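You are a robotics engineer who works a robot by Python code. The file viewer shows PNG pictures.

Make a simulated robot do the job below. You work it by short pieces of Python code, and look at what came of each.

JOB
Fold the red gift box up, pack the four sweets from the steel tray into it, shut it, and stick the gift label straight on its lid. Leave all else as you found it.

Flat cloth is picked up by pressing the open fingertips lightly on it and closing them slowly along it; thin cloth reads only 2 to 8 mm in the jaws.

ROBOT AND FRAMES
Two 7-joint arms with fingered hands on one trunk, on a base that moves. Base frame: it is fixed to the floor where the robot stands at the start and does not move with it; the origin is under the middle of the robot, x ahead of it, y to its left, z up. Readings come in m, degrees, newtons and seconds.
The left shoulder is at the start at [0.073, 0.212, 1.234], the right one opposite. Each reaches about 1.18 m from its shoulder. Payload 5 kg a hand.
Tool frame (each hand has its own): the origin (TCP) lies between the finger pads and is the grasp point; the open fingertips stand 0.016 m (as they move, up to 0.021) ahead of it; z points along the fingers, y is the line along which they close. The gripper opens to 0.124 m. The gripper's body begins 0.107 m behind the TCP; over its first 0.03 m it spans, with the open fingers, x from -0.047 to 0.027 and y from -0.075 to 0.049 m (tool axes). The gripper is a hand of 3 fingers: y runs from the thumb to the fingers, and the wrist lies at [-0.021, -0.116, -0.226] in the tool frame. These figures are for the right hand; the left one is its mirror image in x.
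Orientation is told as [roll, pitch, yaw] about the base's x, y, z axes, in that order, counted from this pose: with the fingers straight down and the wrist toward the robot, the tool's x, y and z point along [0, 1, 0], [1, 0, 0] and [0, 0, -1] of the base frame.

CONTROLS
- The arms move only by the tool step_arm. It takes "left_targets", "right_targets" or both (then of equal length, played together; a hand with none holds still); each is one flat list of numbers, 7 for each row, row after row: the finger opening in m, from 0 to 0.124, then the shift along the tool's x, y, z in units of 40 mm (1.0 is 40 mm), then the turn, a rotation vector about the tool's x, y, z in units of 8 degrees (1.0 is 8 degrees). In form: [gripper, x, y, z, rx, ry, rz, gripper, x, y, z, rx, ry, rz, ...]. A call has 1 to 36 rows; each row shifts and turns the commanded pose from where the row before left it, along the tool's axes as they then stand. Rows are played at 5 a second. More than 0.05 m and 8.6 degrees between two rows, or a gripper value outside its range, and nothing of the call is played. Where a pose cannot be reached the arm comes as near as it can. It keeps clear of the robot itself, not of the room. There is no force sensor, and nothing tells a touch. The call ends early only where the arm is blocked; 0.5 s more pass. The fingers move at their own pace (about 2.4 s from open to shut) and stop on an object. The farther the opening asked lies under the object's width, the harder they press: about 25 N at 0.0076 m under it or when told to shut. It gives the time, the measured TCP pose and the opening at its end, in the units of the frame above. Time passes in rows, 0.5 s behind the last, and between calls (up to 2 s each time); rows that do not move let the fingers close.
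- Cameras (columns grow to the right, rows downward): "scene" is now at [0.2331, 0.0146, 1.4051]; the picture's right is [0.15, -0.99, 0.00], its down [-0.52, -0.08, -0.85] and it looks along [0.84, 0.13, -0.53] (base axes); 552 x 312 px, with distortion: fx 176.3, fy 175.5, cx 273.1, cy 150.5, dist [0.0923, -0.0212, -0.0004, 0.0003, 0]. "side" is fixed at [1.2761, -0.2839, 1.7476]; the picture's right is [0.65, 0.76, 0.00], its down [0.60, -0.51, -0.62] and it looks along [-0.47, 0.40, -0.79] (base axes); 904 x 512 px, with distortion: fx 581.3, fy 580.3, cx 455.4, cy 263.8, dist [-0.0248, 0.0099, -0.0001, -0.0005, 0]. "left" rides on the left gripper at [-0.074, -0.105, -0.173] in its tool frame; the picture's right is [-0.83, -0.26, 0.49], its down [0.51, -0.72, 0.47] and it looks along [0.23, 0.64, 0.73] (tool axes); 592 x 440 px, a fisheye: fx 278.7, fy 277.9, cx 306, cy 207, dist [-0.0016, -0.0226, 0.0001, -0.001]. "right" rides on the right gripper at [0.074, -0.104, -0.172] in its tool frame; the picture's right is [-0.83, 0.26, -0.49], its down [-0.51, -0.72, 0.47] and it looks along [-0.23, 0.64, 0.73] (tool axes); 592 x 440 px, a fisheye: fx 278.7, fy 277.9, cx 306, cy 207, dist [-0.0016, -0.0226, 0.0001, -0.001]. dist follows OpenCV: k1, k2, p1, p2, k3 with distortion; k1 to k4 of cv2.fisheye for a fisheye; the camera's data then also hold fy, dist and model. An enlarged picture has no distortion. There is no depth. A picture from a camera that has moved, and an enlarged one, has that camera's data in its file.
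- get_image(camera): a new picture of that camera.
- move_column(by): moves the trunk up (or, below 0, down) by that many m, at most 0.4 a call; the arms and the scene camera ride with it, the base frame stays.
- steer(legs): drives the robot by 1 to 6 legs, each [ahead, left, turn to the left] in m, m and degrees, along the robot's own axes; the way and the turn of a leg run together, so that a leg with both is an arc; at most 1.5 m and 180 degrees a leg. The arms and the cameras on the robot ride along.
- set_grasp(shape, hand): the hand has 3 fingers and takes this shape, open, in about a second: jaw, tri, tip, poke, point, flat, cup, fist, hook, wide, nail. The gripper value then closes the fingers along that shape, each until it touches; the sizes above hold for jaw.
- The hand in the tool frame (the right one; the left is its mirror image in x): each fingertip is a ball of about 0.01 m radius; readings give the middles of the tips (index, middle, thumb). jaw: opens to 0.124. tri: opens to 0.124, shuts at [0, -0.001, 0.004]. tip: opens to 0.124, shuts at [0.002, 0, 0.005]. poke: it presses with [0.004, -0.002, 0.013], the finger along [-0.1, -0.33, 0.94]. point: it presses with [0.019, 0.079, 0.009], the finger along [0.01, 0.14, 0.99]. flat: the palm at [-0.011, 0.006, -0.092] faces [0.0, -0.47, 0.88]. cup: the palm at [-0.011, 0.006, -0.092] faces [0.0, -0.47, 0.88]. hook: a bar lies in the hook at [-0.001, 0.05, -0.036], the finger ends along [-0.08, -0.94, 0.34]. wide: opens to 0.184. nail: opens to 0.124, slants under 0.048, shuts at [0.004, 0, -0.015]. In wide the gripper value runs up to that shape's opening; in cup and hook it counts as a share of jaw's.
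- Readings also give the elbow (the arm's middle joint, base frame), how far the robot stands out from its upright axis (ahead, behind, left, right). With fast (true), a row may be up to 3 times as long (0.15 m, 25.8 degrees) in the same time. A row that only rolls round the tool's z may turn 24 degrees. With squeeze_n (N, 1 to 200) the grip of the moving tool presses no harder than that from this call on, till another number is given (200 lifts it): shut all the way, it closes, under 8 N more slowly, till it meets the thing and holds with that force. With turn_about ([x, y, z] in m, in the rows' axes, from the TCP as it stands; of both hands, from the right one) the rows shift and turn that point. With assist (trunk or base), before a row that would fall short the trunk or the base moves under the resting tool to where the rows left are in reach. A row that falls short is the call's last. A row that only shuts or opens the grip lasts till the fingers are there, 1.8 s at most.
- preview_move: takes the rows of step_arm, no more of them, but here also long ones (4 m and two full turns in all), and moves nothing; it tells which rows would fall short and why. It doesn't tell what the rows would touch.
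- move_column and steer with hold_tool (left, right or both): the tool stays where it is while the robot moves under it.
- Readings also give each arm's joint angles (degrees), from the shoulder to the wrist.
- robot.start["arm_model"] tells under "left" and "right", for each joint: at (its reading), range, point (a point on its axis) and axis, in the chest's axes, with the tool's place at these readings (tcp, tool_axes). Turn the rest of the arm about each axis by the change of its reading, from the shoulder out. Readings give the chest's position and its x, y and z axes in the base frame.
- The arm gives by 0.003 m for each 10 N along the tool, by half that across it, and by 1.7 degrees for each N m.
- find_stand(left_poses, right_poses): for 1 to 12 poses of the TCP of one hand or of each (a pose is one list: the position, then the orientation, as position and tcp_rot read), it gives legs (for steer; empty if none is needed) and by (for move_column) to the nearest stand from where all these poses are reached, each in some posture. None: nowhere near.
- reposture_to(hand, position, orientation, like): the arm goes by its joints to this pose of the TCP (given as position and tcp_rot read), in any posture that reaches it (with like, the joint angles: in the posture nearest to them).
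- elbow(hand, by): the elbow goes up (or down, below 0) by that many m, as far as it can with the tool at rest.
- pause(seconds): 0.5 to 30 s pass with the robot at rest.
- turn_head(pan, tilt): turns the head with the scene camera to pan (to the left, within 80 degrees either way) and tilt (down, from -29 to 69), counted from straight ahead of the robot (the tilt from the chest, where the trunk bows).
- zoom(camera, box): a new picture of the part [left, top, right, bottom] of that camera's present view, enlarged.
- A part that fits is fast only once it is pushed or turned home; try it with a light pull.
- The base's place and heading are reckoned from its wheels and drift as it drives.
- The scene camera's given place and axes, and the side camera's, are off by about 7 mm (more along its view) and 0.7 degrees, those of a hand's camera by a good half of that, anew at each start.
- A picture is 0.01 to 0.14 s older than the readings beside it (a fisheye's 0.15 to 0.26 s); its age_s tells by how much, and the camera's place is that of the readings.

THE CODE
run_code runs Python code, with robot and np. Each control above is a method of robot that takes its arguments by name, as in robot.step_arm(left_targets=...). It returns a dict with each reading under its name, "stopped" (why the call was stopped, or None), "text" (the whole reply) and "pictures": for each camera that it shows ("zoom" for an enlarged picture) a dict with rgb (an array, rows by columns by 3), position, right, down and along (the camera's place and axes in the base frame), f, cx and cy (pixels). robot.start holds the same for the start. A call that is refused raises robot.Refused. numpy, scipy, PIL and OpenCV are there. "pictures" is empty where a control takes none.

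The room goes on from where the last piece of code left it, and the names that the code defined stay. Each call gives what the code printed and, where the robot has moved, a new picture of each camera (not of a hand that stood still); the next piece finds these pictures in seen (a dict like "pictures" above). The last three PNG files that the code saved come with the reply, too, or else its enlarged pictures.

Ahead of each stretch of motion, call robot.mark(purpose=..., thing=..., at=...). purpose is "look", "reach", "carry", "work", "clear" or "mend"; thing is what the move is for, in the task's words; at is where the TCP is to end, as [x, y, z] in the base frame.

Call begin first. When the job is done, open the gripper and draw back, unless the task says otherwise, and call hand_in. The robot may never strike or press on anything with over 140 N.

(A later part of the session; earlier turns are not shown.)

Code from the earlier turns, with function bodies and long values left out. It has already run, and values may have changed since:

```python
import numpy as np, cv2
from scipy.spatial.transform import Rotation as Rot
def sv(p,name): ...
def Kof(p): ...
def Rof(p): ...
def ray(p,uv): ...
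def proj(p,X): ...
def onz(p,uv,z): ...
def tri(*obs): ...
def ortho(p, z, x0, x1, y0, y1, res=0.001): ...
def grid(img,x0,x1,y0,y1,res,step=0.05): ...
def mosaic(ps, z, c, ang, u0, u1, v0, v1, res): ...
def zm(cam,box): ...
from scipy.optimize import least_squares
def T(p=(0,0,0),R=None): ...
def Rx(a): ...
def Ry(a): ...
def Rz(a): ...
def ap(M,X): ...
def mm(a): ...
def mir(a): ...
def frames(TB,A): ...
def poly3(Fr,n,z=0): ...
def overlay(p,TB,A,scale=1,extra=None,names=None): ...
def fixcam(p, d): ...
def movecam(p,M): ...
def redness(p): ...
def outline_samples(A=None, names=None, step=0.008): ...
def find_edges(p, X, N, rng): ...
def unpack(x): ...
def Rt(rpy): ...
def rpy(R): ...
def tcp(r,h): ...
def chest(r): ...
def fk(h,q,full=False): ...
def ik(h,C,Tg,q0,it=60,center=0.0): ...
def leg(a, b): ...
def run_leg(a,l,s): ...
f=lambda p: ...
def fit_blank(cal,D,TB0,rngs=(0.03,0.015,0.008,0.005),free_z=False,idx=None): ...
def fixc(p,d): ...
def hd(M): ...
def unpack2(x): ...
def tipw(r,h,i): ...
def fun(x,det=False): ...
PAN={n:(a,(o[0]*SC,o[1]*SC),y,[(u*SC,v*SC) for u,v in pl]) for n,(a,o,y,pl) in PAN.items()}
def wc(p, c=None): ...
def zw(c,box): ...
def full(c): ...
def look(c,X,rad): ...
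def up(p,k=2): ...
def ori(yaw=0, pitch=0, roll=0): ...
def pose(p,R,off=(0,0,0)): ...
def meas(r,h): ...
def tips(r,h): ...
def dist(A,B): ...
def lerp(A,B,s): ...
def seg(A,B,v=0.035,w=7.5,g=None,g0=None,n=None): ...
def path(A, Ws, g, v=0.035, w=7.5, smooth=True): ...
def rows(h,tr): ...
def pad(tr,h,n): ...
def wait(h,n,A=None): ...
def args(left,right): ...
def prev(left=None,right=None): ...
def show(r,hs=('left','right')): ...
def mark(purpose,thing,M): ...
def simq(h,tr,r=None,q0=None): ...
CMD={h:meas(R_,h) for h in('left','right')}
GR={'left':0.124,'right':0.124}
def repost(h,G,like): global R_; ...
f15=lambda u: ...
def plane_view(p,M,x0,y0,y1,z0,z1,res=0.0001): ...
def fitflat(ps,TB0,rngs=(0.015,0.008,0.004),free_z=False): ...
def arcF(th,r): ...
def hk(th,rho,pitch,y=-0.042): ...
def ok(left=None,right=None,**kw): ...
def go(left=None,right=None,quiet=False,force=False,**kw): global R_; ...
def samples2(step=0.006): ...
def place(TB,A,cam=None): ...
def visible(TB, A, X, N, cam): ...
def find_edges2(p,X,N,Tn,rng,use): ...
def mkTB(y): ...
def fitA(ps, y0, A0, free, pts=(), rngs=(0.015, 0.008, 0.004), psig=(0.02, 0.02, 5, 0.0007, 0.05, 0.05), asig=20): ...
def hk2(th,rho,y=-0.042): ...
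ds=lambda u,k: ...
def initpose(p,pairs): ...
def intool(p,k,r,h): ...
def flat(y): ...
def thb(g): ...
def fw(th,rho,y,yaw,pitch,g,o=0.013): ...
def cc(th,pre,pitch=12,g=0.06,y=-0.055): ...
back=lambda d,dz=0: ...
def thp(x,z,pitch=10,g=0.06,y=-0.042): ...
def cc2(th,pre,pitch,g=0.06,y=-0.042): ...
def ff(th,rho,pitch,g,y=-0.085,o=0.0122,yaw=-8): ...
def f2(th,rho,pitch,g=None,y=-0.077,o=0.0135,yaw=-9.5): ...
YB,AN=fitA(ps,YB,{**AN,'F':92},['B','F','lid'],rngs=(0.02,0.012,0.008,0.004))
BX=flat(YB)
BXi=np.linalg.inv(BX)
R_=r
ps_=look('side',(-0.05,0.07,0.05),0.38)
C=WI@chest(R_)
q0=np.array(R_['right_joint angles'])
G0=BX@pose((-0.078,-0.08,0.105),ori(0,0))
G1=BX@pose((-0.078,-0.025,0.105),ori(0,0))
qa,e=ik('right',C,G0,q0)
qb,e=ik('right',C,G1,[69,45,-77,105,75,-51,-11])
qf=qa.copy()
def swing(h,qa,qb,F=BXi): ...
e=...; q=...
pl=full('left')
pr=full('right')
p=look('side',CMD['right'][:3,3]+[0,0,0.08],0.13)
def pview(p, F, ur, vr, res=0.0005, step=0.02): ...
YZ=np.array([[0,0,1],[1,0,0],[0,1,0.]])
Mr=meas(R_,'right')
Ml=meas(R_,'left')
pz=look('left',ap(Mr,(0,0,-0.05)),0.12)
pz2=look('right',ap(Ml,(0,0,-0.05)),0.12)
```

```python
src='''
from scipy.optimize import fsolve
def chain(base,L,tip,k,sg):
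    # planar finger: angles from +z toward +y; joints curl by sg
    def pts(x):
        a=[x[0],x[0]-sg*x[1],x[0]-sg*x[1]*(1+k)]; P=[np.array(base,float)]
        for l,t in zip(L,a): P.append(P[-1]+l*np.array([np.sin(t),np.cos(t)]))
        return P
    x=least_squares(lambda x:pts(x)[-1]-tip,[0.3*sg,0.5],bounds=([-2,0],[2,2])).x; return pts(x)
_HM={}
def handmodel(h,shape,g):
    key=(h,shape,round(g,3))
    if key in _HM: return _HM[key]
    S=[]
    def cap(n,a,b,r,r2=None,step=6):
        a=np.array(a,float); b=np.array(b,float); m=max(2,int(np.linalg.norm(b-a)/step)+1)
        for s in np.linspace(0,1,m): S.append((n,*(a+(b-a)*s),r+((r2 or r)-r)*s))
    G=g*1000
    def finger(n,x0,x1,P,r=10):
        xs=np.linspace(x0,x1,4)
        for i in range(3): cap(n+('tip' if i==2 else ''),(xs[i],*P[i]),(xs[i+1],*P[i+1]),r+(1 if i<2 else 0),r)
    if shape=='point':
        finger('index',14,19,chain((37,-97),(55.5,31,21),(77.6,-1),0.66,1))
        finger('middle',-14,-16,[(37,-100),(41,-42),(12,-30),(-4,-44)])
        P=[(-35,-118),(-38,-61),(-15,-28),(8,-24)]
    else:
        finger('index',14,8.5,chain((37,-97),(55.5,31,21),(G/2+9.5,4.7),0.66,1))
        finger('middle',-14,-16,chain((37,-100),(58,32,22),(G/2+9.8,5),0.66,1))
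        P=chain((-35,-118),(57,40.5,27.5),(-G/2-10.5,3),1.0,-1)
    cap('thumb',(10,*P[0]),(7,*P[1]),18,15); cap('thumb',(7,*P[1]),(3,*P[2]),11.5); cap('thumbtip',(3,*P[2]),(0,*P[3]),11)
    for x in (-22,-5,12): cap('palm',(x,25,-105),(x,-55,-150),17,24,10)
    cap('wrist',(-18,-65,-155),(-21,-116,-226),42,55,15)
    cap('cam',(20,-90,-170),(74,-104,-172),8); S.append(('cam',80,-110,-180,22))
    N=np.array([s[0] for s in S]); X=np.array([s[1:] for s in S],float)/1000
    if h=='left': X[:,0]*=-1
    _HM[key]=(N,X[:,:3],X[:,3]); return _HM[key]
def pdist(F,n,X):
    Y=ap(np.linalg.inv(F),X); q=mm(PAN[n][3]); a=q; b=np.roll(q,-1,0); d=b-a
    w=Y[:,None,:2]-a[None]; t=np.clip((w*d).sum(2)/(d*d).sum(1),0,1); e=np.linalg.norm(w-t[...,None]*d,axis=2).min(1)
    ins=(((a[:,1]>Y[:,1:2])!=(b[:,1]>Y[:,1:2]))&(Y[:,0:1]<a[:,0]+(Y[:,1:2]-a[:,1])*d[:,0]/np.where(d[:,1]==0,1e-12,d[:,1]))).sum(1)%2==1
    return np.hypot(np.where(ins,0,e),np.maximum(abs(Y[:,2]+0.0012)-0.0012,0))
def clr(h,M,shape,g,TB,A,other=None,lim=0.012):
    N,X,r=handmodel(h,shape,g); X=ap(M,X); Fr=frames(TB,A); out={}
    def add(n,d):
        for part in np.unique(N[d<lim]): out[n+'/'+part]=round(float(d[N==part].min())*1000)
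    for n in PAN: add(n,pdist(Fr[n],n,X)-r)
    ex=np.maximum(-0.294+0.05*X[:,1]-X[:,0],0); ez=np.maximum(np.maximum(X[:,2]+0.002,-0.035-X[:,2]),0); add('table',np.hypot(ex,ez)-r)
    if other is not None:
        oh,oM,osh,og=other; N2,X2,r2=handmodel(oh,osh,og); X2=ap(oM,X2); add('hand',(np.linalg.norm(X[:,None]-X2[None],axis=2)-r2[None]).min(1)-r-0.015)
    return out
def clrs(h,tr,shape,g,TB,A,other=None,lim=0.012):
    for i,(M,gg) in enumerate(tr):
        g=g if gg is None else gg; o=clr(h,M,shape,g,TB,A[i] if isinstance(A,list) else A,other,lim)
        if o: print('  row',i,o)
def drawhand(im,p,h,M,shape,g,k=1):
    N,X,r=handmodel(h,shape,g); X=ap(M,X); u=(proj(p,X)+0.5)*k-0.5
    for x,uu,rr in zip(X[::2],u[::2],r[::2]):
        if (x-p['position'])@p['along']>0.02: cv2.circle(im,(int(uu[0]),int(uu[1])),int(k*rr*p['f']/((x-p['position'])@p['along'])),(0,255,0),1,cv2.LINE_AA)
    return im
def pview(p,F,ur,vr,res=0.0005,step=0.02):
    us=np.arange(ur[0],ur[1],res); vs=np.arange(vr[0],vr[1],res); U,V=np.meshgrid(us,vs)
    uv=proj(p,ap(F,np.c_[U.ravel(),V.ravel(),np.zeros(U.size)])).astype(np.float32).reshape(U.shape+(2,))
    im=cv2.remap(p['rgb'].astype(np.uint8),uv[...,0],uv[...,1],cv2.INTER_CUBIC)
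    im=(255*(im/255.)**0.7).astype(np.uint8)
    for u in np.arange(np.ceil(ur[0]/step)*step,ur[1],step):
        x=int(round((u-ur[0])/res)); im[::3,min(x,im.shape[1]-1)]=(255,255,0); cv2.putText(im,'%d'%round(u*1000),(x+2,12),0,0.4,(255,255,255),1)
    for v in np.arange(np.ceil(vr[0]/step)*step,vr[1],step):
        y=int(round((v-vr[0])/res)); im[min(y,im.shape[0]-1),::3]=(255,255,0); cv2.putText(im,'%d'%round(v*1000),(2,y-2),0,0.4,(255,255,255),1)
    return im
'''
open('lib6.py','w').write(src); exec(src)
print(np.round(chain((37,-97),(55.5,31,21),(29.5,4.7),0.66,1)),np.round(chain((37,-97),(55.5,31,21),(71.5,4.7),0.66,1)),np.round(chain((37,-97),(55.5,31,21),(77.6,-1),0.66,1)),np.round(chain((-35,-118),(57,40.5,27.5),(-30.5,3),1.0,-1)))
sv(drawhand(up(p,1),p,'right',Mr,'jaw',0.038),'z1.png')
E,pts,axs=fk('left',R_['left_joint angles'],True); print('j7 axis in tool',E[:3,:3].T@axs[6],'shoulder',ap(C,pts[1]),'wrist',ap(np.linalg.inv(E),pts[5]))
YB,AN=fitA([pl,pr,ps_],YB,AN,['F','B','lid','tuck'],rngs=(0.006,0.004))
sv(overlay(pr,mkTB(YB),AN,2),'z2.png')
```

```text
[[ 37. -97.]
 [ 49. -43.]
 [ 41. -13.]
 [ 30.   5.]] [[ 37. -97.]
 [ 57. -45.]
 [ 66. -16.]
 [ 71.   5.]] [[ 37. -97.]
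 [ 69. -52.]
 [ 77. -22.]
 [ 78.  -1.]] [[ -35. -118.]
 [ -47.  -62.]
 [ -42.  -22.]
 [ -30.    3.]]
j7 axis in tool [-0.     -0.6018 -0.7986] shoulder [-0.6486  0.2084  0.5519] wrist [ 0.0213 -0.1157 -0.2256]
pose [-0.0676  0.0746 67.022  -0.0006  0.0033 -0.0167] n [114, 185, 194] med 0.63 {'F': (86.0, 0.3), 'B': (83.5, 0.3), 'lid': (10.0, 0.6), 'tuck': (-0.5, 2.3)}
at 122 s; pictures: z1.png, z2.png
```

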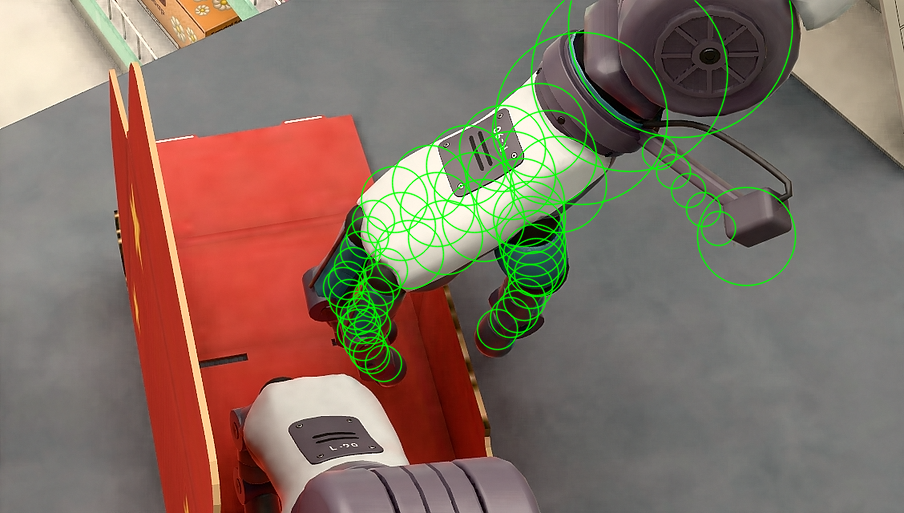

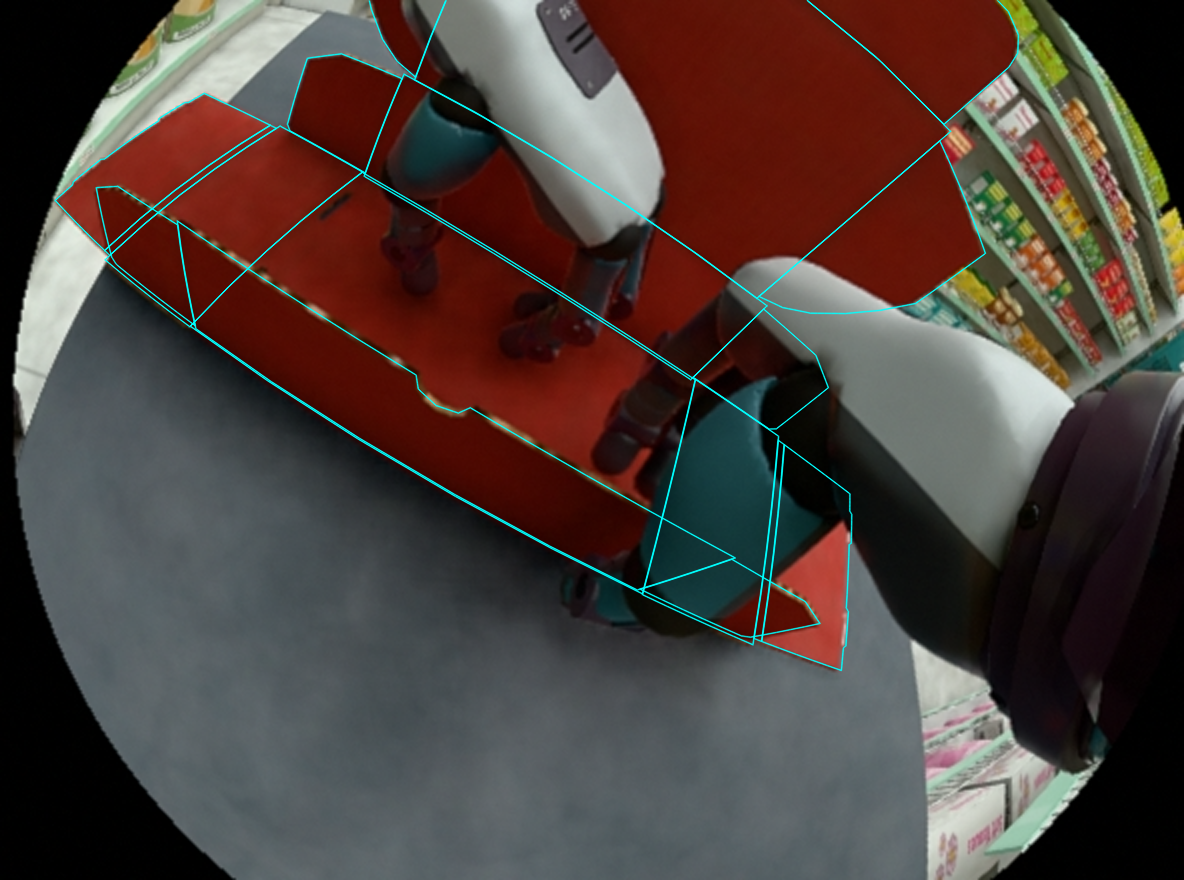

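```python
src='''
PT={'left':np.array([-0.019,0.0776,-0.001]),'right':np.array([0.019,0.0776,-0.001])}
def earpose(h,n,a,yaw,p,rho,z=0.04,gap=0,A=None):
    A=A or AN; sy=1 if n[1]=='L' else -1; sx=1 if n[0]=='F' else -1
    H=np.array([-sx*(0.0772+z/np.tan(np.radians(A[n[0]]))),sy*0.1254,z]); t=np.radians(a)
    d=np.array([sx*np.sin(t),sy*np.cos(t),0]); nn=np.array([-sx*np.cos(t),sy*np.sin(t),0])
    return BX@pose(H+rho*d+(0.0113+gap)*nn,ori(yaw,p),PT[h])
def eararc(h,n,angs,y0,y1,p,rho0=0.06,amax=150,z=0.04,A=None):
    out=[]
    for a in angs:
        yaw=y0+(y1-y0)*max(a,0)/amax; sense=(-1 if n[0]=='F' else 1)*(1 if n[1]=='L' else -1)
        out.append((earpose(h,n,a,yaw,p,rho0-0.00018*(max(a,0)-sense*(yaw-y0)),z,A=A),None))
    return out
def side2(thL,t):
    c=lambda a:np.array([np.cos(np.radians(a)),np.sin(np.radians(a))]); H=np.array([0.1282,-0.0012])
    return H,c(thL),c(thL-90),H+0.076*c(thL)+0.006*c(thL+t/2),c(thL+t),c(thL+t-90)
def sidepose(s,thL,t,rho,g=None,p=None,rT=None,x=0,gap=0):
    sy=1 if s=='L' else -1; H,d,n,B,d2,n2=side2(thL,t); tip=B+rho*d2+(0.0112+gap)*n2
    if rT is not None:
        v=tip-(H+rT*d+0.0122*n); g=np.linalg.norm(v)-0.0202; p=np.degrees(np.arctan2(v[1],-v[0])+0.0018/(g+0.0202))
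    return BX@pose((x,sy*tip[0],tip[1]),ori(-90*sy,p),(0,g/2+0.0097,0.0048)),g,p
def sideA(s,thL,t,A): return {**A,s:thL,s+'s':t/2,s+'i':t/2}
'''
open('lib7.py','w').write(src); exec(src)
BX=flat(YB); BXi=np.linalg.inv(BX); TB=mkTB(YB)
PIN=BX@pose((-0.0775,-0.025,0.048),ori(0,0)); OT=('right',PIN,'jaw',0.003)
angs=list(range(0,151,15))
print('BL'); tr=eararc('left','BL',angs,-88,-60,20)
clrs('left',tr,'point',0.124,TB,[{**AN,'BL':a} for a in angs],OT,0.008)
print('FL'); tr=eararc('left','FL',angs,-70,-85,20)
clrs('left',tr,'point',0.124,TB,[{**AN,'BL':92,'FL':a} for a in angs],OT,0.008)
A1={**AN,'BL':90,'FL':90,'F':89.5}
for k in [(0,0,0.058,0.058,75,None),(22,20,0.058,0.058,75,None),(40,42,0.057,0.058,75,None),(49,65,0.055,0.058,74,None),(50,85,0.053,None,None,0.058),(64,88,0.052,None,None,0.055),(78,92,0.051,None,None,0.052),(89,100,0.05,None,None,0.049),(90,120,0.047,None,None,0.046),(90,140,0.045,None,None,0.044),(90,160,0.042,None,None,0.042),(90,180,0.04,None,None,0.04)]:
    M,g,p_=sidepose('L',*k); print(k[:2],'g',round(g,3),'p',round(p_),clr('left',M,'jaw',g,TB,sideA('L',k[0],k[1],A1),OT,0.008))
```

```text
BL
  row 0 {'BL/index': 0, 'BL/indextip': -1}
  row 1 {'BL/index': 1, 'BL/indextip': 0}
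  row 2 {'BL/index': 2, 'BL/indextip': 0}
  row 3 {'BL/index': 4, 'BL/indextip': 0}
  row 4 {'BL/index': 6, 'BL/indextip': 0}
  row 5 {'BL/index': 7, 'BL/indextip': 0}
  row 6 {'BL/index': 8, 'BL/indextip': 0}
  row 7 {'BL/indextip': 0}
  row 8 {'BL/indextip': 0}
  row 9 {'BL/indextip': 0}
  row 10 {'BL/index': 8, 'BL/indextip': 0}
FL
  row 0 {'FL/index': 0, 'FL/indextip': 0}
  row 1 {'FL/index': 1, 'FL/indextip': 0}
  row 2 {'FL/index': 3, 'FL/indextip': 0}
  row 3 {'FL/index': 5, 'FL/indextip': 0}
  row 4 {'FL/index': 6, 'FL/indextip': 0}
  row 5 {'FL/index': 7, 'FL/indextip': 0}
  row 6 {'FL/index': 8, 'FL/indextip': 0}
  row 7 {'FL/index': 8, 'FL/indextip': 0}
  row 8 {'FL/index': 8, 'FL/indextip': 0}
  row 9 {'FL/index': 7, 'FL/indextip': 0}
  row 10 {'FL/index': 6, 'FL/indextip': 0}
(0, 0) g 0.058 p 75 {'Li/index': -7, 'Li/indextip': -10, 'Li/middle': -6, 'Li/middletip': -10}
(22, 20) g 0.058 p 75 {'Li/index': 1, 'Li/indextip': -1, 'Li/middle': 0, 'Li/middletip': -2}
(40, 42) g 0.058 p 75 {'Li/indextip': 0, 'Li/middletip': 0}
(49, 65) g 0.058 p 74 {'L/thumbtip': 6, 'Ls/thumbtip': 6, 'Li/indextip': 0, 'Li/middletip': 0}
(50, 85) g 0.058 p 71 {'L/thumbtip': 0, 'Li/indextip': 0, 'Li/middletip': 0}
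(64, 88) g 0.058 p 57 {'L/thumbtip': 0, 'Li/indextip': 1, 'Li/middletip': 0}
(78, 92) g 0.057 p 42 {'L/thumbtip': 0, 'Li/indextip': 1, 'Li/middletip': 0}
(89, 100) g 0.055 p 28 {'FL/thumbtip': 5, 'BL/thumbtip': 7, 'L/thumbtip': 0, 'Li/indextip': 1, 'Li/middletip': 0}
(90, 120) g 0.046 p 18 {'FL/thumbtip': 4, 'BL/thumbtip': 6, 'L/thumbtip': 0, 'Li/indextip': 0, 'Li/middletip': 0}
(90, 140) g 0.036 p 9 {'FL/thumbtip': 4, 'BL/thumbtip': 6, 'L/thumbtip': 0, 'Li/indextip': 0, 'Li/middletip': 0}
(90, 160) g 0.023 p 2 {'FL/thumbtip': 4, 'BL/thumbtip': 6, 'L/thumbtip': 0, 'Li/indextip': 0, 'Li/middletip': 0}
(90, 180) g 0.009 p -4 {'FL/indextip': 3, 'FL/thumbtip': 4, 'BL/middletip': 3, 'BL/thumbtip': 6, 'L/indextip': 6, 'L/middletip': 6, 'L/thumbtip': 0, 'Li/indextip': 0, 'Li/middletip': 0, 'Li/thumbtip': 6}
at 122 s; pictures: none, as the robot has not moved
```

```python
def ikfix(h,G,q,j=2,val=None):
    q=np.array(q,float)
    if val is not None: q[j]=val
    Tg=np.linalg.inv(C)@G
    for k in range(60):
        E,pts,axs=fk(h,q,True)
        e=np.r_[Tg[:3,3]-E[:3,3],0.3*Rot.from_matrix(Tg[:3,:3]@E[:3,:3].T).as_rotvec()]
        J=np.r_[np.cross(axs,E[:3,3]-pts).T,0.3*axs.T]; J[:,j]=0
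        dq=J.T@np.linalg.solve(J@J.T+1e-4*np.eye(6),e); q+=np.degrees(dq*min(1,0.2/(abs(dq).max()+1e-9)))
    return q,ap(C,pts[3]),np.linalg.norm(e)
keys=[eararc('left','BL',[0],-88,-60,20)[0][0],eararc('left','BL',[150],-88,-60,20)[0][0],eararc('left','FL',[0],-70,-85,20)[0][0],eararc('left','FL',[150],-70,-85,20)[0][0],
 BX@pose((0,0.33,0.03),ori(-90,45)),sidepose('L',0,0,0.058,0.058,75,gap=0.015)[0],sidepose('L',50,85,0.053,rT=0.058)[0],sidepose('L',64,88,0.052,rT=0.055)[0],sidepose('L',78,92,0.051,rT=0.052)[0],sidepose('L',89,100,0.05,rT=0.049)[0],sidepose('L',90,180,0.04,rT=0.04)[0]]
for j3 in (-22,-45,-65):
    q=np.array(R_['left_joint angles']); print('j3',j3)
    for G in keys:
        q,el,e=ikfix('left',G,q,2,j3); print('  ',np.round(q),np.round(el,2),round(e,4))
GA=BX@pose((-0.17,-0.085,0.115),ori(0,0)); GB=BX@pose((-0.14,-0.03,0.115),ori(0,0))
qa,e=ik('right',C,GA,q0); qb,e=ik('right',C,GB,[60,42,-70,109,65,-56,-5]); print(qa,qb)
for s in np.linspace(0,1,9):
    M=C@fk('right',qa+(qb-qa)*s); print(np.round((BXi@M)[:3,3],3),clr('right',M,'jaw',0.04,TB,AN,None,0.05))
```

```text
j3 -22
   [-20.  68. -22. 130. -19. -27.  70.] [-0.72  0.65  0.37] 0.0
   [-13.  25. -22. 131. -25. -58.  47.] [-0.78  0.4   0.13] 0.0
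   [-34.  12. -22. 138. -31. -43.  30.] [-0.94  0.29  0.18] 0.0
   [-15.  29. -22. 133.  -3. -45.  23.] [-0.78  0.42  0.14] 0.0
   [ -40.   57.  -22.  129. -107.  -32.  131.] [-0.84  0.6   0.34] 0.0
   [ -24.   30.  -22.   94. -163.  -60.  178.] [-0.85  0.44  0.18] 0.0
   [ -19.   35.  -22.  115. -147.  -33.  165.] [-0.81  0.47  0.18] 0.0
   [ -17.   38.  -22.  123. -109.  -16.  131.] [-0.79  0.49  0.19] 0.0
   [-12.  38. -22. 129. -22. -19.  47.] [-0.75  0.49  0.18] 0.0
   [ -5.  35. -22. 131.   5. -39.  23.] [-0.71  0.47  0.16] 0.0
   [  9.  26. -22. 127.  20. -83.  11.] [-0.61  0.41  0.12] 0.0
j3 -45
   [ -2.  77. -45. 130. -32. -31.  90.] [-0.65  0.67  0.41] 0.0
   [  4.  45. -45. 131. -27. -70.  73.] [-0.66  0.53  0.2 ] 0.0
   [-15.  38. -45. 138. -42. -63.  63.] [-0.78  0.48  0.18] 0.0
   [  2.  48. -45. 133. -17. -50.  56.] [-0.66  0.55  0.21] 0.0
   [-23.  68. -45. 129. -97. -47. 126.] [-0.74  0.64  0.37] 0.0
   [ -13.   44.  -45.   94. -140.  -68.  161.] [-0.76  0.52  0.2 ] 0.0
   [  -5.   50.  -45.  115. -119.  -48.  143.] [-0.7   0.56  0.23] 0.0
   [ -2.  54. -45. 123. -92. -36. 122.] [-0.68  0.58  0.25] 0.0
   [  4.  55. -45. 129. -50. -32.  87.] [-0.65  0.58  0.25] 0.0
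   [ 11.  53. -45. 131. -14. -40.  58.] [-0.61  0.57  0.24] 0.0
   [ 24.  45. -45. 127.  26. -73.  34.] [-0.53  0.53  0.22] 0.0
j3 -65
   [ 16.  79. -65. 130. -36. -34.  97.] [-0.62  0.67  0.43] 0.0
   [ 20.  53. -65. 131. -25. -76.  86.] [-0.57  0.57  0.25] 0.0
   [  3.  47. -65. 138. -42. -74.  77.] [-0.67  0.54  0.2 ] 0.0
   [ 19.  55. -65. 133. -23. -55.  72.] [-0.58  0.59  0.26] 0.0
   [ -6.  72. -65. 129. -93. -54. 125.] [-0.68  0.65  0.38] 0.0
   [  -1.   50.  -65.   94. -128.  -76.  152.] [-0.69  0.55  0.22] 0.0
   [  10.   57.  -65.  115. -109.  -58.  137.] [-0.63  0.59  0.26] 0.0
   [ 14.  60. -65. 123. -87. -47. 122.] [-0.61  0.61  0.29] 0.0
   [ 20.  61. -65. 129. -55. -42.  99.] [-0.59  0.61  0.3 ] 0.0
   [ 27.  59. -65. 131. -22. -44.  75.] [-0.55  0.6   0.3 ] 0.0
   [ 41.  53. -65. 127.  27. -67.  48.] [-0.47  0.57  0.29] 0.0
[ 116.814    38.645  -144.7831  108.0752  -66.8248    9.0411  155.8697] [ 58.7951  49.0528 -68.6553 113.7372  68.4382 -54.3346  -7.9475]
[-0.17  -0.085  0.115] {}
[-0.09  -0.058  0.136] {}
[-0.034 -0.056  0.162] {}
[-0.007 -0.072  0.179] {'lid/index': 42, 'lid/indextip': 42, 'lid/middle': 44, 'lid/middletip': 44, 'tuck/index': 42, 'tuck/indextip': 42, 'tuck/middle': 44, 'tuck/middletip': 44}
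[-0.006 -0.093  0.179] {'lid/index': 40, 'lid/indextip': 40, 'lid/middle': 45, 'lid/middletip': 45, 'DR/index': 48, 'DR/indextip': 48, 'DR/middle': 45, 'DR/middletip': 45, 'tuck/index': 41, 'tuck/indextip': 41, 'tuck/middle': 46, 'tuck/middletip': 46}
[-0.027 -0.104  0.163] {}
[-0.061 -0.097  0.14 ] {'F/thumbtip': 47}
[-0.1   -0.071  0.121] {'F/indextip': 37, 'F/middletip': 39}
[-0.14  -0.03   0.115] {'F/index': 48, 'F/indextip': 37, 'F/middle': 48, 'F/middletip': 36}
at 122 s; pictures: none, as the robot has not moved
```

```python
L0=CMD['left']; L1=BX@T((-0.005,0.01,0.05))@BXi@L0
LS=BX@pose((0.03,0.235,0.06),ori(-88,20),PT['left'])
trL=path(L0,[L1,lerp(L1,LS,0.5)@T((0,0,-0.01)),LS],None,v=0.04)
trR=path(CMD['right'],[BX@T((0,0,0.06))@BXi@CMD['right'],GA],None,v=0.03)
clrs('left',trL,'jaw',0.04,TB,AN,None,0.012); clrs('right',trR,'jaw',0.04,TB,AN,None,0.008)
if ok(trL,trR):
    mark('reach','red gift box (left ears)',LS); r=go(trL,trR)
    r=robot.set_grasp(shape='point',hand='left'); R_=r; GR['left']=0.124; show(r,['left'])
```

```text
left tcp [-0.3325  0.2371  0.0337] err mm [ 0.7 -0.6  1.1] rot err [-0.  -0.3 -0. ] w 0.0404 q [-38.6, 34.8, 3.1, 138.5, 22.6, -30.3, 3.3] elbow [-0.91  0.48  0.26]
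    tips(tool) [[-0.008, 0.0299, 0.0057], [0.0147, 0.0282, 0.0049], [-0.0002, -0.0314, 0.0043]] W [[-0.3073, 0.2189, 0.0387], [-0.3009, 0.2407, 0.0389], [-0.3586, 0.2469, 0.0187]]
right tcp [-0.0559 -0.1148  0.1129] err mm [-0.3  0.3 -2.1] rot err [ 0.2  0.  -0.3] w 0.0377 q [118.2, 36.8, -147.5, 108.1, -59.2, 6.5, 149.9] elbow [-0.25 -0.48  0.66]
    tips(tool) [[0.0076, 0.0294, 0.005], [-0.0146, 0.029, 0.0049], [0.0009, -0.0303, 0.0033]] W [[-0.0513, -0.0848, 0.108], [-0.0311, -0.0939, 0.108], [-0.0688, -0.1423, 0.1095]]
left tcp [-0.3326  0.2372  0.0335] err mm [ 0.6 -0.5  0.9] rot err [ 0.1 -0.3 -0.1] w 0.0001 q [-38.6, 34.8, 3.1, 138.5, 22.6, -30.4, 3.3] elbow [-0.91  0.48  0.26]
    tips(tool) [[-0.0195, 0.0788, -0.0001], [0.0147, -0.0104, -0.063], [-0.0243, 0.0401, -0.0325]] W [[-0.2706, 0.1923, 0.0607], [-0.3568, 0.262, 0.089], [-0.3167, 0.2049, 0.0777]]
at 127 s; pictures: scene, right, left, side
```

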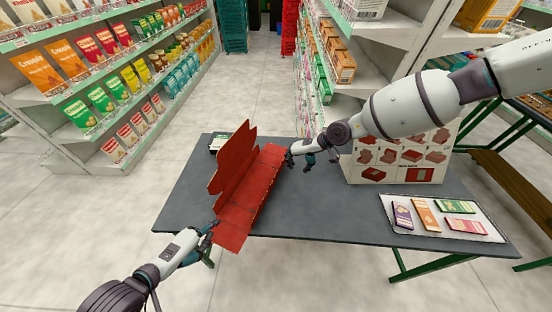

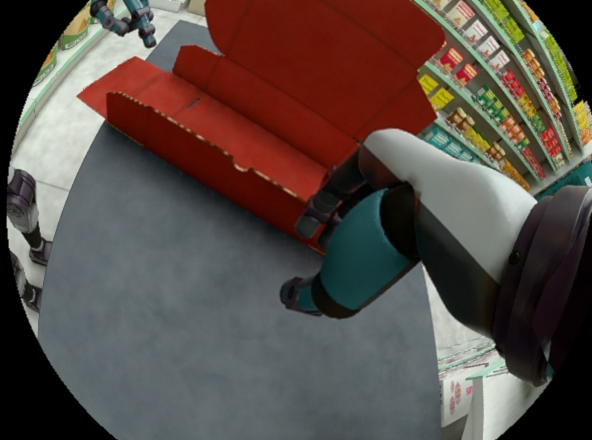

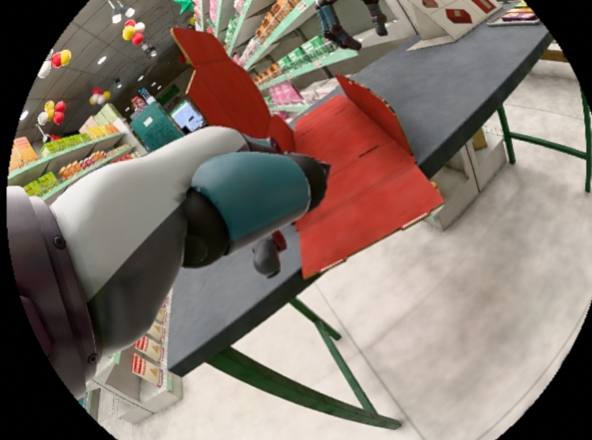

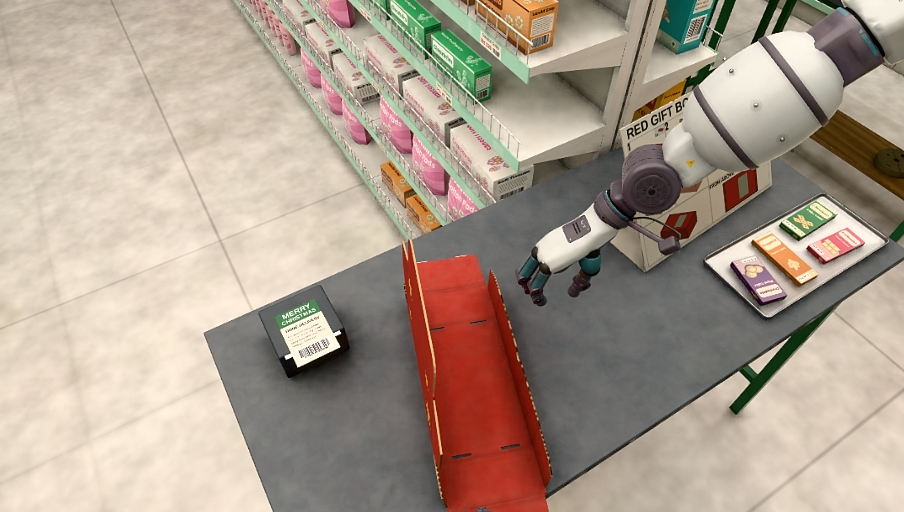

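```python
mark('reach','red gift box (front wall, to hold it)',GB)
r=repost('right',GB,[59,49,-69,114,68,-54,-8])
pz=look('scene',ap(CMD['left'],(0,0.02,-0.05)),0.1); sv(pz,'z1.png')
pz=look('right',ap(CMD['left'],(0,0.02,-0.05)),0.1); sv(pz,'z2.png')
```

```text
right tcp [-0.0949 -0.0663  0.1159] err mm [-0.3 -0.3  0.9] rot err [ 0.1 -0.3  0.3] w 0.0377 q [60.4, 49.6, -70.4, 114.2, 68.4, -53.2, -7.3] elbow [-0.36 -0.55  0.35]
    tips(tool) [[0.0076, 0.0294, 0.005], [-0.0146, 0.029, 0.0049], [0.0009, -0.0303, 0.0033]] W [[-0.0906, -0.0363, 0.1109], [-0.0703, -0.0452, 0.1111], [-0.1075, -0.0939, 0.1125]]
None 131.0
at 131 s; pictures: scene, right, left, side, z1.png, z2.png
```

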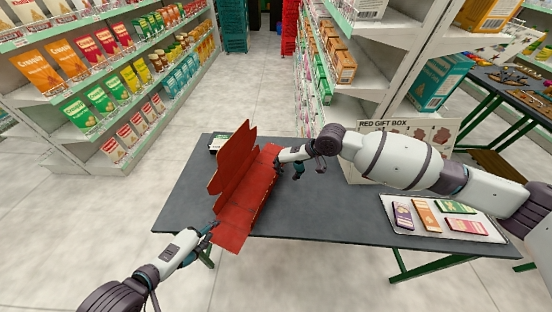

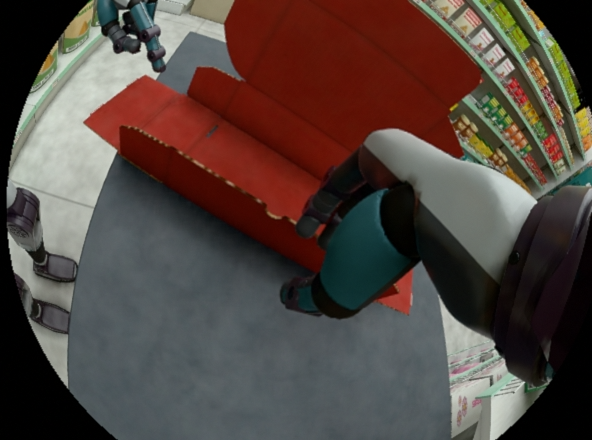

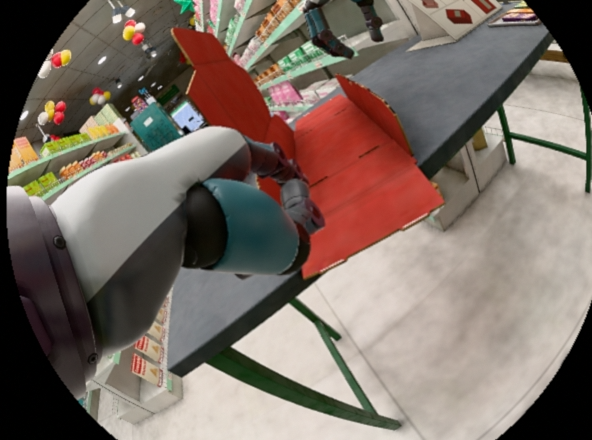

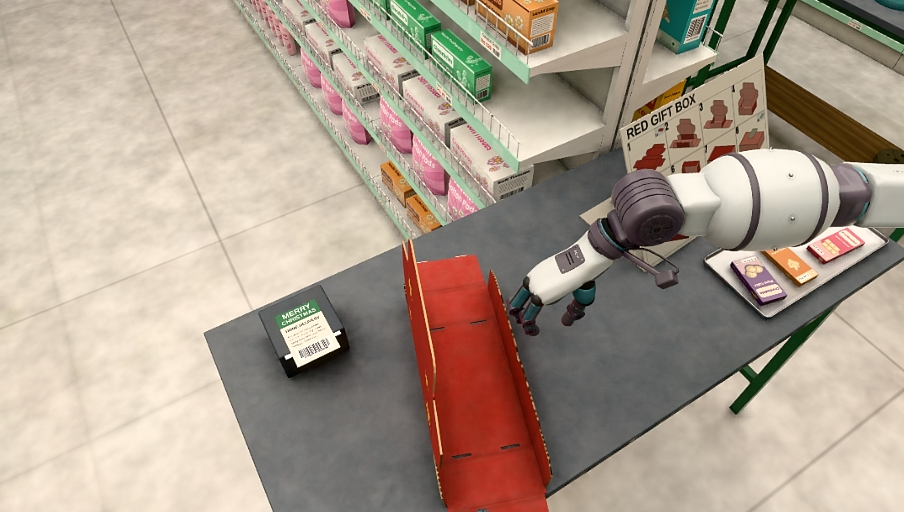

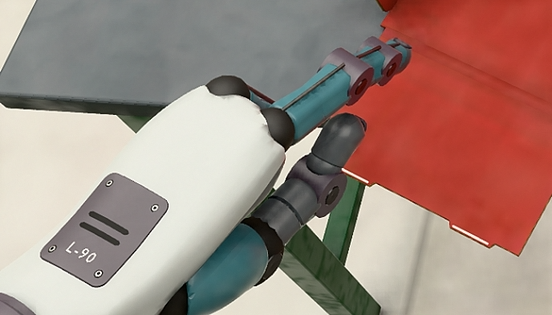

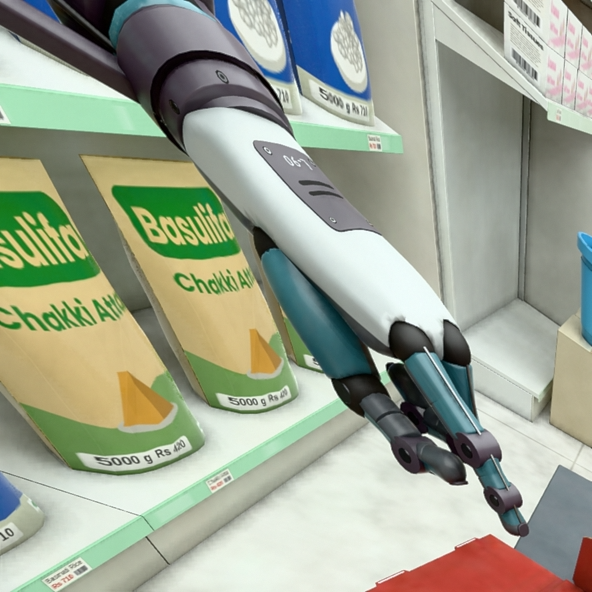

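```python
s=open('lib6.py').read()
s=s.replace("finger('middle',-14,-16,[(37,-100),(41,-42),(12,-30),(-4,-44)])","finger('middle',-14,-15,[(37,-100),(32,-43),(2,-45),(-10,-63)])")
s=s.replace("P=[(-35,-118),(-38,-61),(-15,-28),(8,-24)]","P=[(-35,-118),(-18,-65),(14,-38),(40,-32.5)]")
s=s.replace("cap('thumb',(10,*P[0]),(7,*P[1]),18,15); cap('thumb',(7,*P[1]),(3,*P[2]),11.5); cap('thumbtip',(3,*P[2]),(0,*P[3]),11)","tx=(10,16,22,24) if shape=='point' else (10,7,3,0)\n    cap('thumb',(tx[0],*P[0]),(tx[1],*P[1]),18,15); cap('thumb',(tx[1],*P[1]),(tx[2],*P[2]),11.5); cap('thumbtip',(tx[2],*P[2]),(tx[3],*P[3]),11)")
s=s.replace("finger('index',14,19,chain((37,-97),(55.5,31,21),(77.6,-1),0.66,1))","finger('index',14,19.5,chain((37,-97),(55.5,31,21),(78.8,0),0.66,1))")
open('lib6.py','w').write(s); exec(s)
PT={'left':np.array([-0.0195,0.0788,0.0]),'right':np.array([0.0195,0.0788,0.0])}
YB,AN=fitA([full('left'),full('right'),look('side',(-0.05,0.07,0.05),0.38)],YB,AN,['F','B','lid','tuck','FL','BL'],rngs=(0.006,0.004))
BX=flat(YB); BXi=np.linalg.inv(BX); TB=mkTB(YB)
PIN=BX@pose((-0.0788,-0.027,0.048),ori(0,0)); OT=('right',PIN,'jaw',0.003)
trR=path(CMD['right'],[BX@T((-0.002,0,0.06))@BXi@PIN,PIN],None,v=0.03)
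E0=earpose('left','BL',0,-88,20,0.06,gap=0.006); Ea=earpose('left','BL',0,-88,20,0.105,z=0.05,gap=0.012)
trL=path(CMD['left'],[Ea,E0],None,v=0.03)
clrs('left',trL,'point',0.124,TB,AN,None,0.012); clrs('right',trR,'jaw',0.04,TB,AN,None,0.012)
print('BL'); tr=eararc('left','BL',angs,-88,-60,20)
clrs('left',tr,'point',0.124,TB,[{**AN,'BL':a} for a in angs],OT,0.006)
print('FL'); tr=eararc('left','FL',angs,-70,-85,20)
clrs('left',tr,'point',0.124,TB,[{**AN,'BL':92,'FL':a} for a in angs],OT,0.006)
if ok(trL,trR):
    mark('reach','red gift box (front wall and back-left ear)',PIN); r=go(trL,trR)
    r=go(right=[(PIN,0.0)],squeeze_n=25)
    PIND=T((0,0,-0.004))@PIN; r=go(right=[(PIND,None)])
```

```text
pose [-0.0704  0.0735 67.1889 -0.0003  0.0077  0.0441] n [232, 196, 258] med 0.41 {'F': (87.0, 0.3), 'B': (82.3, 0.3), 'lid': (11.0, 0.4), 'tuck': (0.8, 0.9), 'FL': (0.2, 0.4), 'BL': (-0.3, 0.5)}
  row 3 {'BL/index': 5, 'BL/indextip': 5}
BL
  row 0 {'BL/index': 0, 'BL/indextip': -1}
  row 1 {'BL/index': 1, 'BL/indextip': 0}
  row 2 {'BL/index': 3, 'BL/indextip': 0}
  row 3 {'BL/index': 5, 'BL/indextip': 0}
  row 4 {'BL/indextip': 0}
  row 5 {'BL/indextip': 0}
  row 6 {'BL/indextip': 0}
  row 7 {'BL/indextip': 0}
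  row 8 {'BL/indextip': 0}
  row 9 {'BL/indextip': 0}
  row 10 {'BL/indextip': 0}
FL
  row 0 {'FL/index': 1, 'FL/indextip': 0}
  row 1 {'FL/index': 3, 'FL/indextip': 0}
  row 2 {'FL/index': 5, 'FL/indextip': 0}
  row 3 {'FL/indextip': 0}
  row 4 {'FL/indextip': 0}
  row 5 {'FL/indextip': 0}
  row 6 {'FL/indextip': 0}
  row 7 {'FL/indextip': 0}
  row 8 {'FL/indextip': 0}
  row 9 {'FL/indextip': 0}
  row 10 {'FL/indextip': 0}
left tcp [-0.2631  0.2818  0.0146] err mm [ 1.8 -0.2  1.5] rot err [ 0.1 -0.3 -0.1] w 0.1188 q [-29.1, 41.0, 2.2, 130.1, 29.7, -29.2, 3.8] elbow [-0.84  0.52  0.24]
    tips(tool) [[-0.0197, 0.0778, -0.0001], [0.0136, -0.0085, -0.0698], [-0.0231, 0.0368, -0.032]] W [[-0.202, 0.2372, 0.0415], [-0.2882, 0.3058, 0.0772], [-0.2494, 0.2517, 0.0572]]
right tcp [-0.0764 -0.0066  0.0507] err mm [-0.4  3.   2.7] rot err [ 0.1 -0.  -0.1] w 0.0377 q [57.8, 40.7, -72.6, 105.8, 62.6, -51.1, -6.7] elbow [-0.34 -0.5   0.31]
    tips(tool) [[0.0076, 0.0294, 0.005], [-0.0146, 0.029, 0.0049], [0.0009, -0.0303, 0.0033]] W [[-0.072, 0.0234, 0.0457], [-0.0517, 0.0144, 0.0458], [-0.089, -0.0342, 0.0473]]
right tcp [-0.076  -0.0071  0.0505] err mm [-0.   2.5  2.5] rot err [ 0.1  0.1 -0. ] w 0.0002 q [57.8, 40.8, -72.5, 105.9, 62.7, -51.1, -6.8] elbow [-0.34 -0.5   0.31]
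    tips(tool) [[0.005, 0.0064, 0.0042], [-0.0147, 0.0071, 0.0039], [-0.0019, -0.0111, 0.0032]] W [[-0.0782, 0.0008, 0.0463], [-0.0597, -0.0062, 0.0465], [-0.0786, -0.018, 0.0472]]
right tcp [-0.0764 -0.0085  0.0479] err mm [-0.4  1.1  3.9] rot err [ 0.2  0.  -0. ] w 0.0002 q [57.6, 40.6, -72.6, 105.6, 62.7, -50.9, -7.0] elbow [-0.34 -0.5   0.31]
    tips(tool) [[0.005, 0.0064, 0.0042], [-0.0147, 0.0071, 0.0039], [-0.0019, -0.0111, 0.0032]] W [[-0.0785, -0.0007, 0.0437], [-0.0601, -0.0077, 0.044], [-0.0789, -0.0195, 0.0446]]
at 136 s; pictures: scene, right, left, side, 417_zoom.png
```

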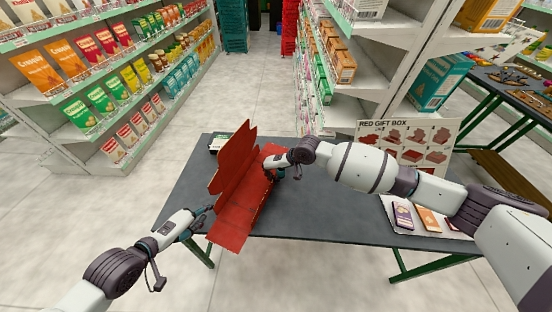

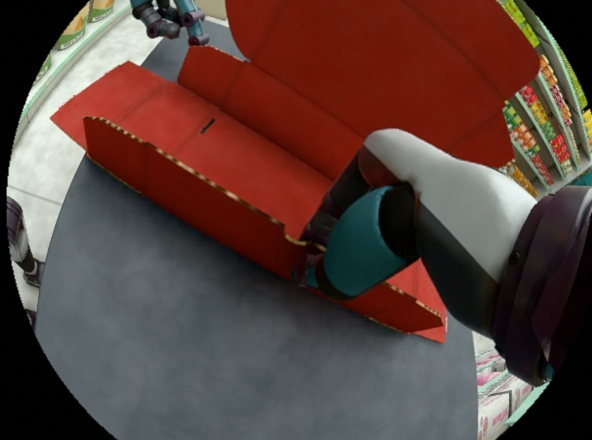

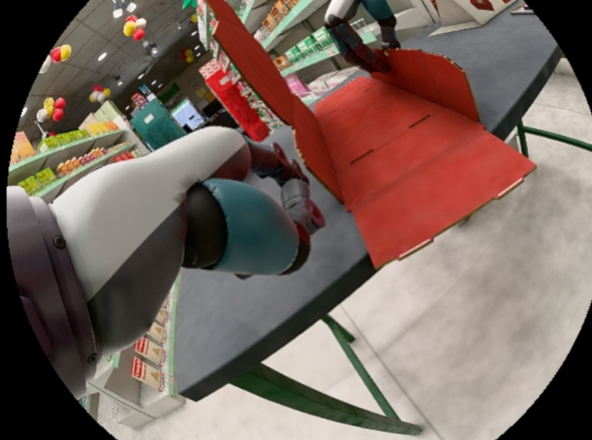

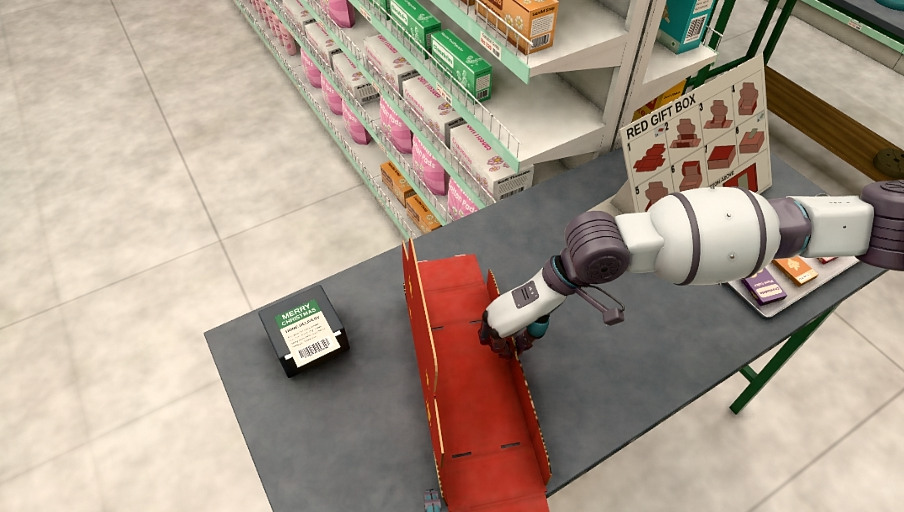

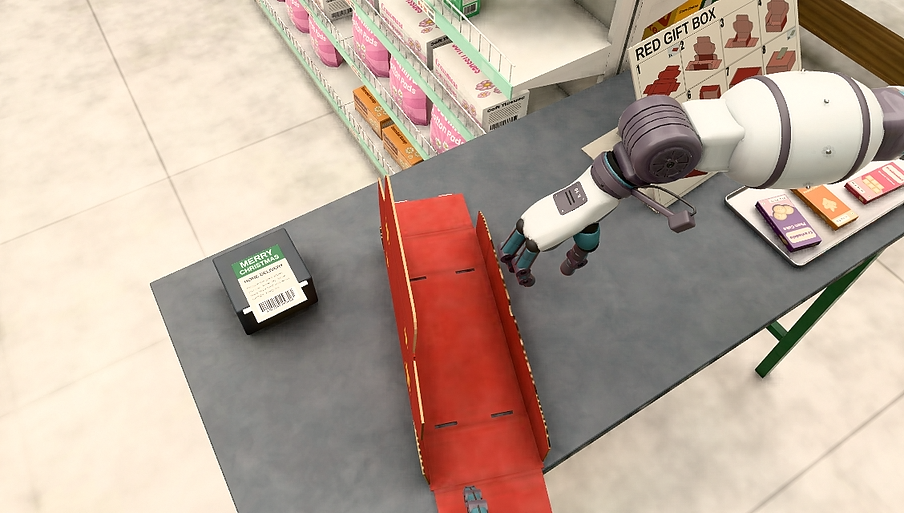

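```python
angs=list(np.arange(0,151,12.5))
tr=eararc('left','BL',angs,-88,-60,20)
PIND=T((0,0,-0.0065))@PIN
if ok(tr,[(PIND,None)]):
    mark('work','red gift box (back-left ear)',tr[-1][0]); r=go(tr,[(PIND,None)])
pr=full('right'); pl=full('left'); ps_=look('side',ap(BX,(0,0.1,0.04)),0.17)
y_,A_=fitA([pl,pr],YB,{**AN,'BL':140},['F','B','lid','tuck'],rngs=(0.008,0.004))
sv(overlay(ps_,mkTB(y_),A_,1),'z1.png'); pz=look('right',ap(BX,(0,0.12,0.04)),0.14); sv(overlay(pz,mkTB(y_),A_,1.5),'z2.png')
```

```text
left tcp [-0.2157  0.1726  0.0139] err mm [0.1 1.4 0.8] rot err [-0.2 -0.2  0. ] w 0.1188 q [-19.1, 5.0, -9.0, 131.8, -17.9, -49.8, 21.3] elbow [-0.83  0.24  0.11]
    tips(tool) [[-0.0197, 0.0778, -0.0001], [0.0136, -0.0085, -0.0698], [-0.0231, 0.0368, -0.032]] W [[-0.1408, 0.1624, 0.0409], [-0.2493, 0.1823, 0.0764], [-0.1895, 0.1528, 0.0567]]
right tcp [-0.0753 -0.008   0.048 ] err mm [0.8 1.6 6.5] rot err [ 0.1 -0.3 -0.4] w 0.0002 q [57.3, 40.7, -72.6, 105.5, 62.4, -50.6, -6.8] elbow [-0.34 -0.5   0.31]
    tips(tool) [[0.0102, 0.0079, 0.0044], [-0.0165, 0.0068, 0.0043], [0.0014, -0.0095, 0.0031]] W [[-0.0815, 0.0033, 0.0436], [-0.0574, -0.0083, 0.0437], [-0.0803, -0.0162, 0.0448]]
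pose [-0.063   0.0734 62.7617 -0.0002 -0.0072  0.0102] n [145, 124] med 0.29 {'F': (87.1, 7.9), 'B': (86.2, 1.0), 'lid': (6.7, 1.7), 'tuck': (-0.5, 4.7)}
at 139 s; pictures: scene, left, side, z1.png, z2.png
```

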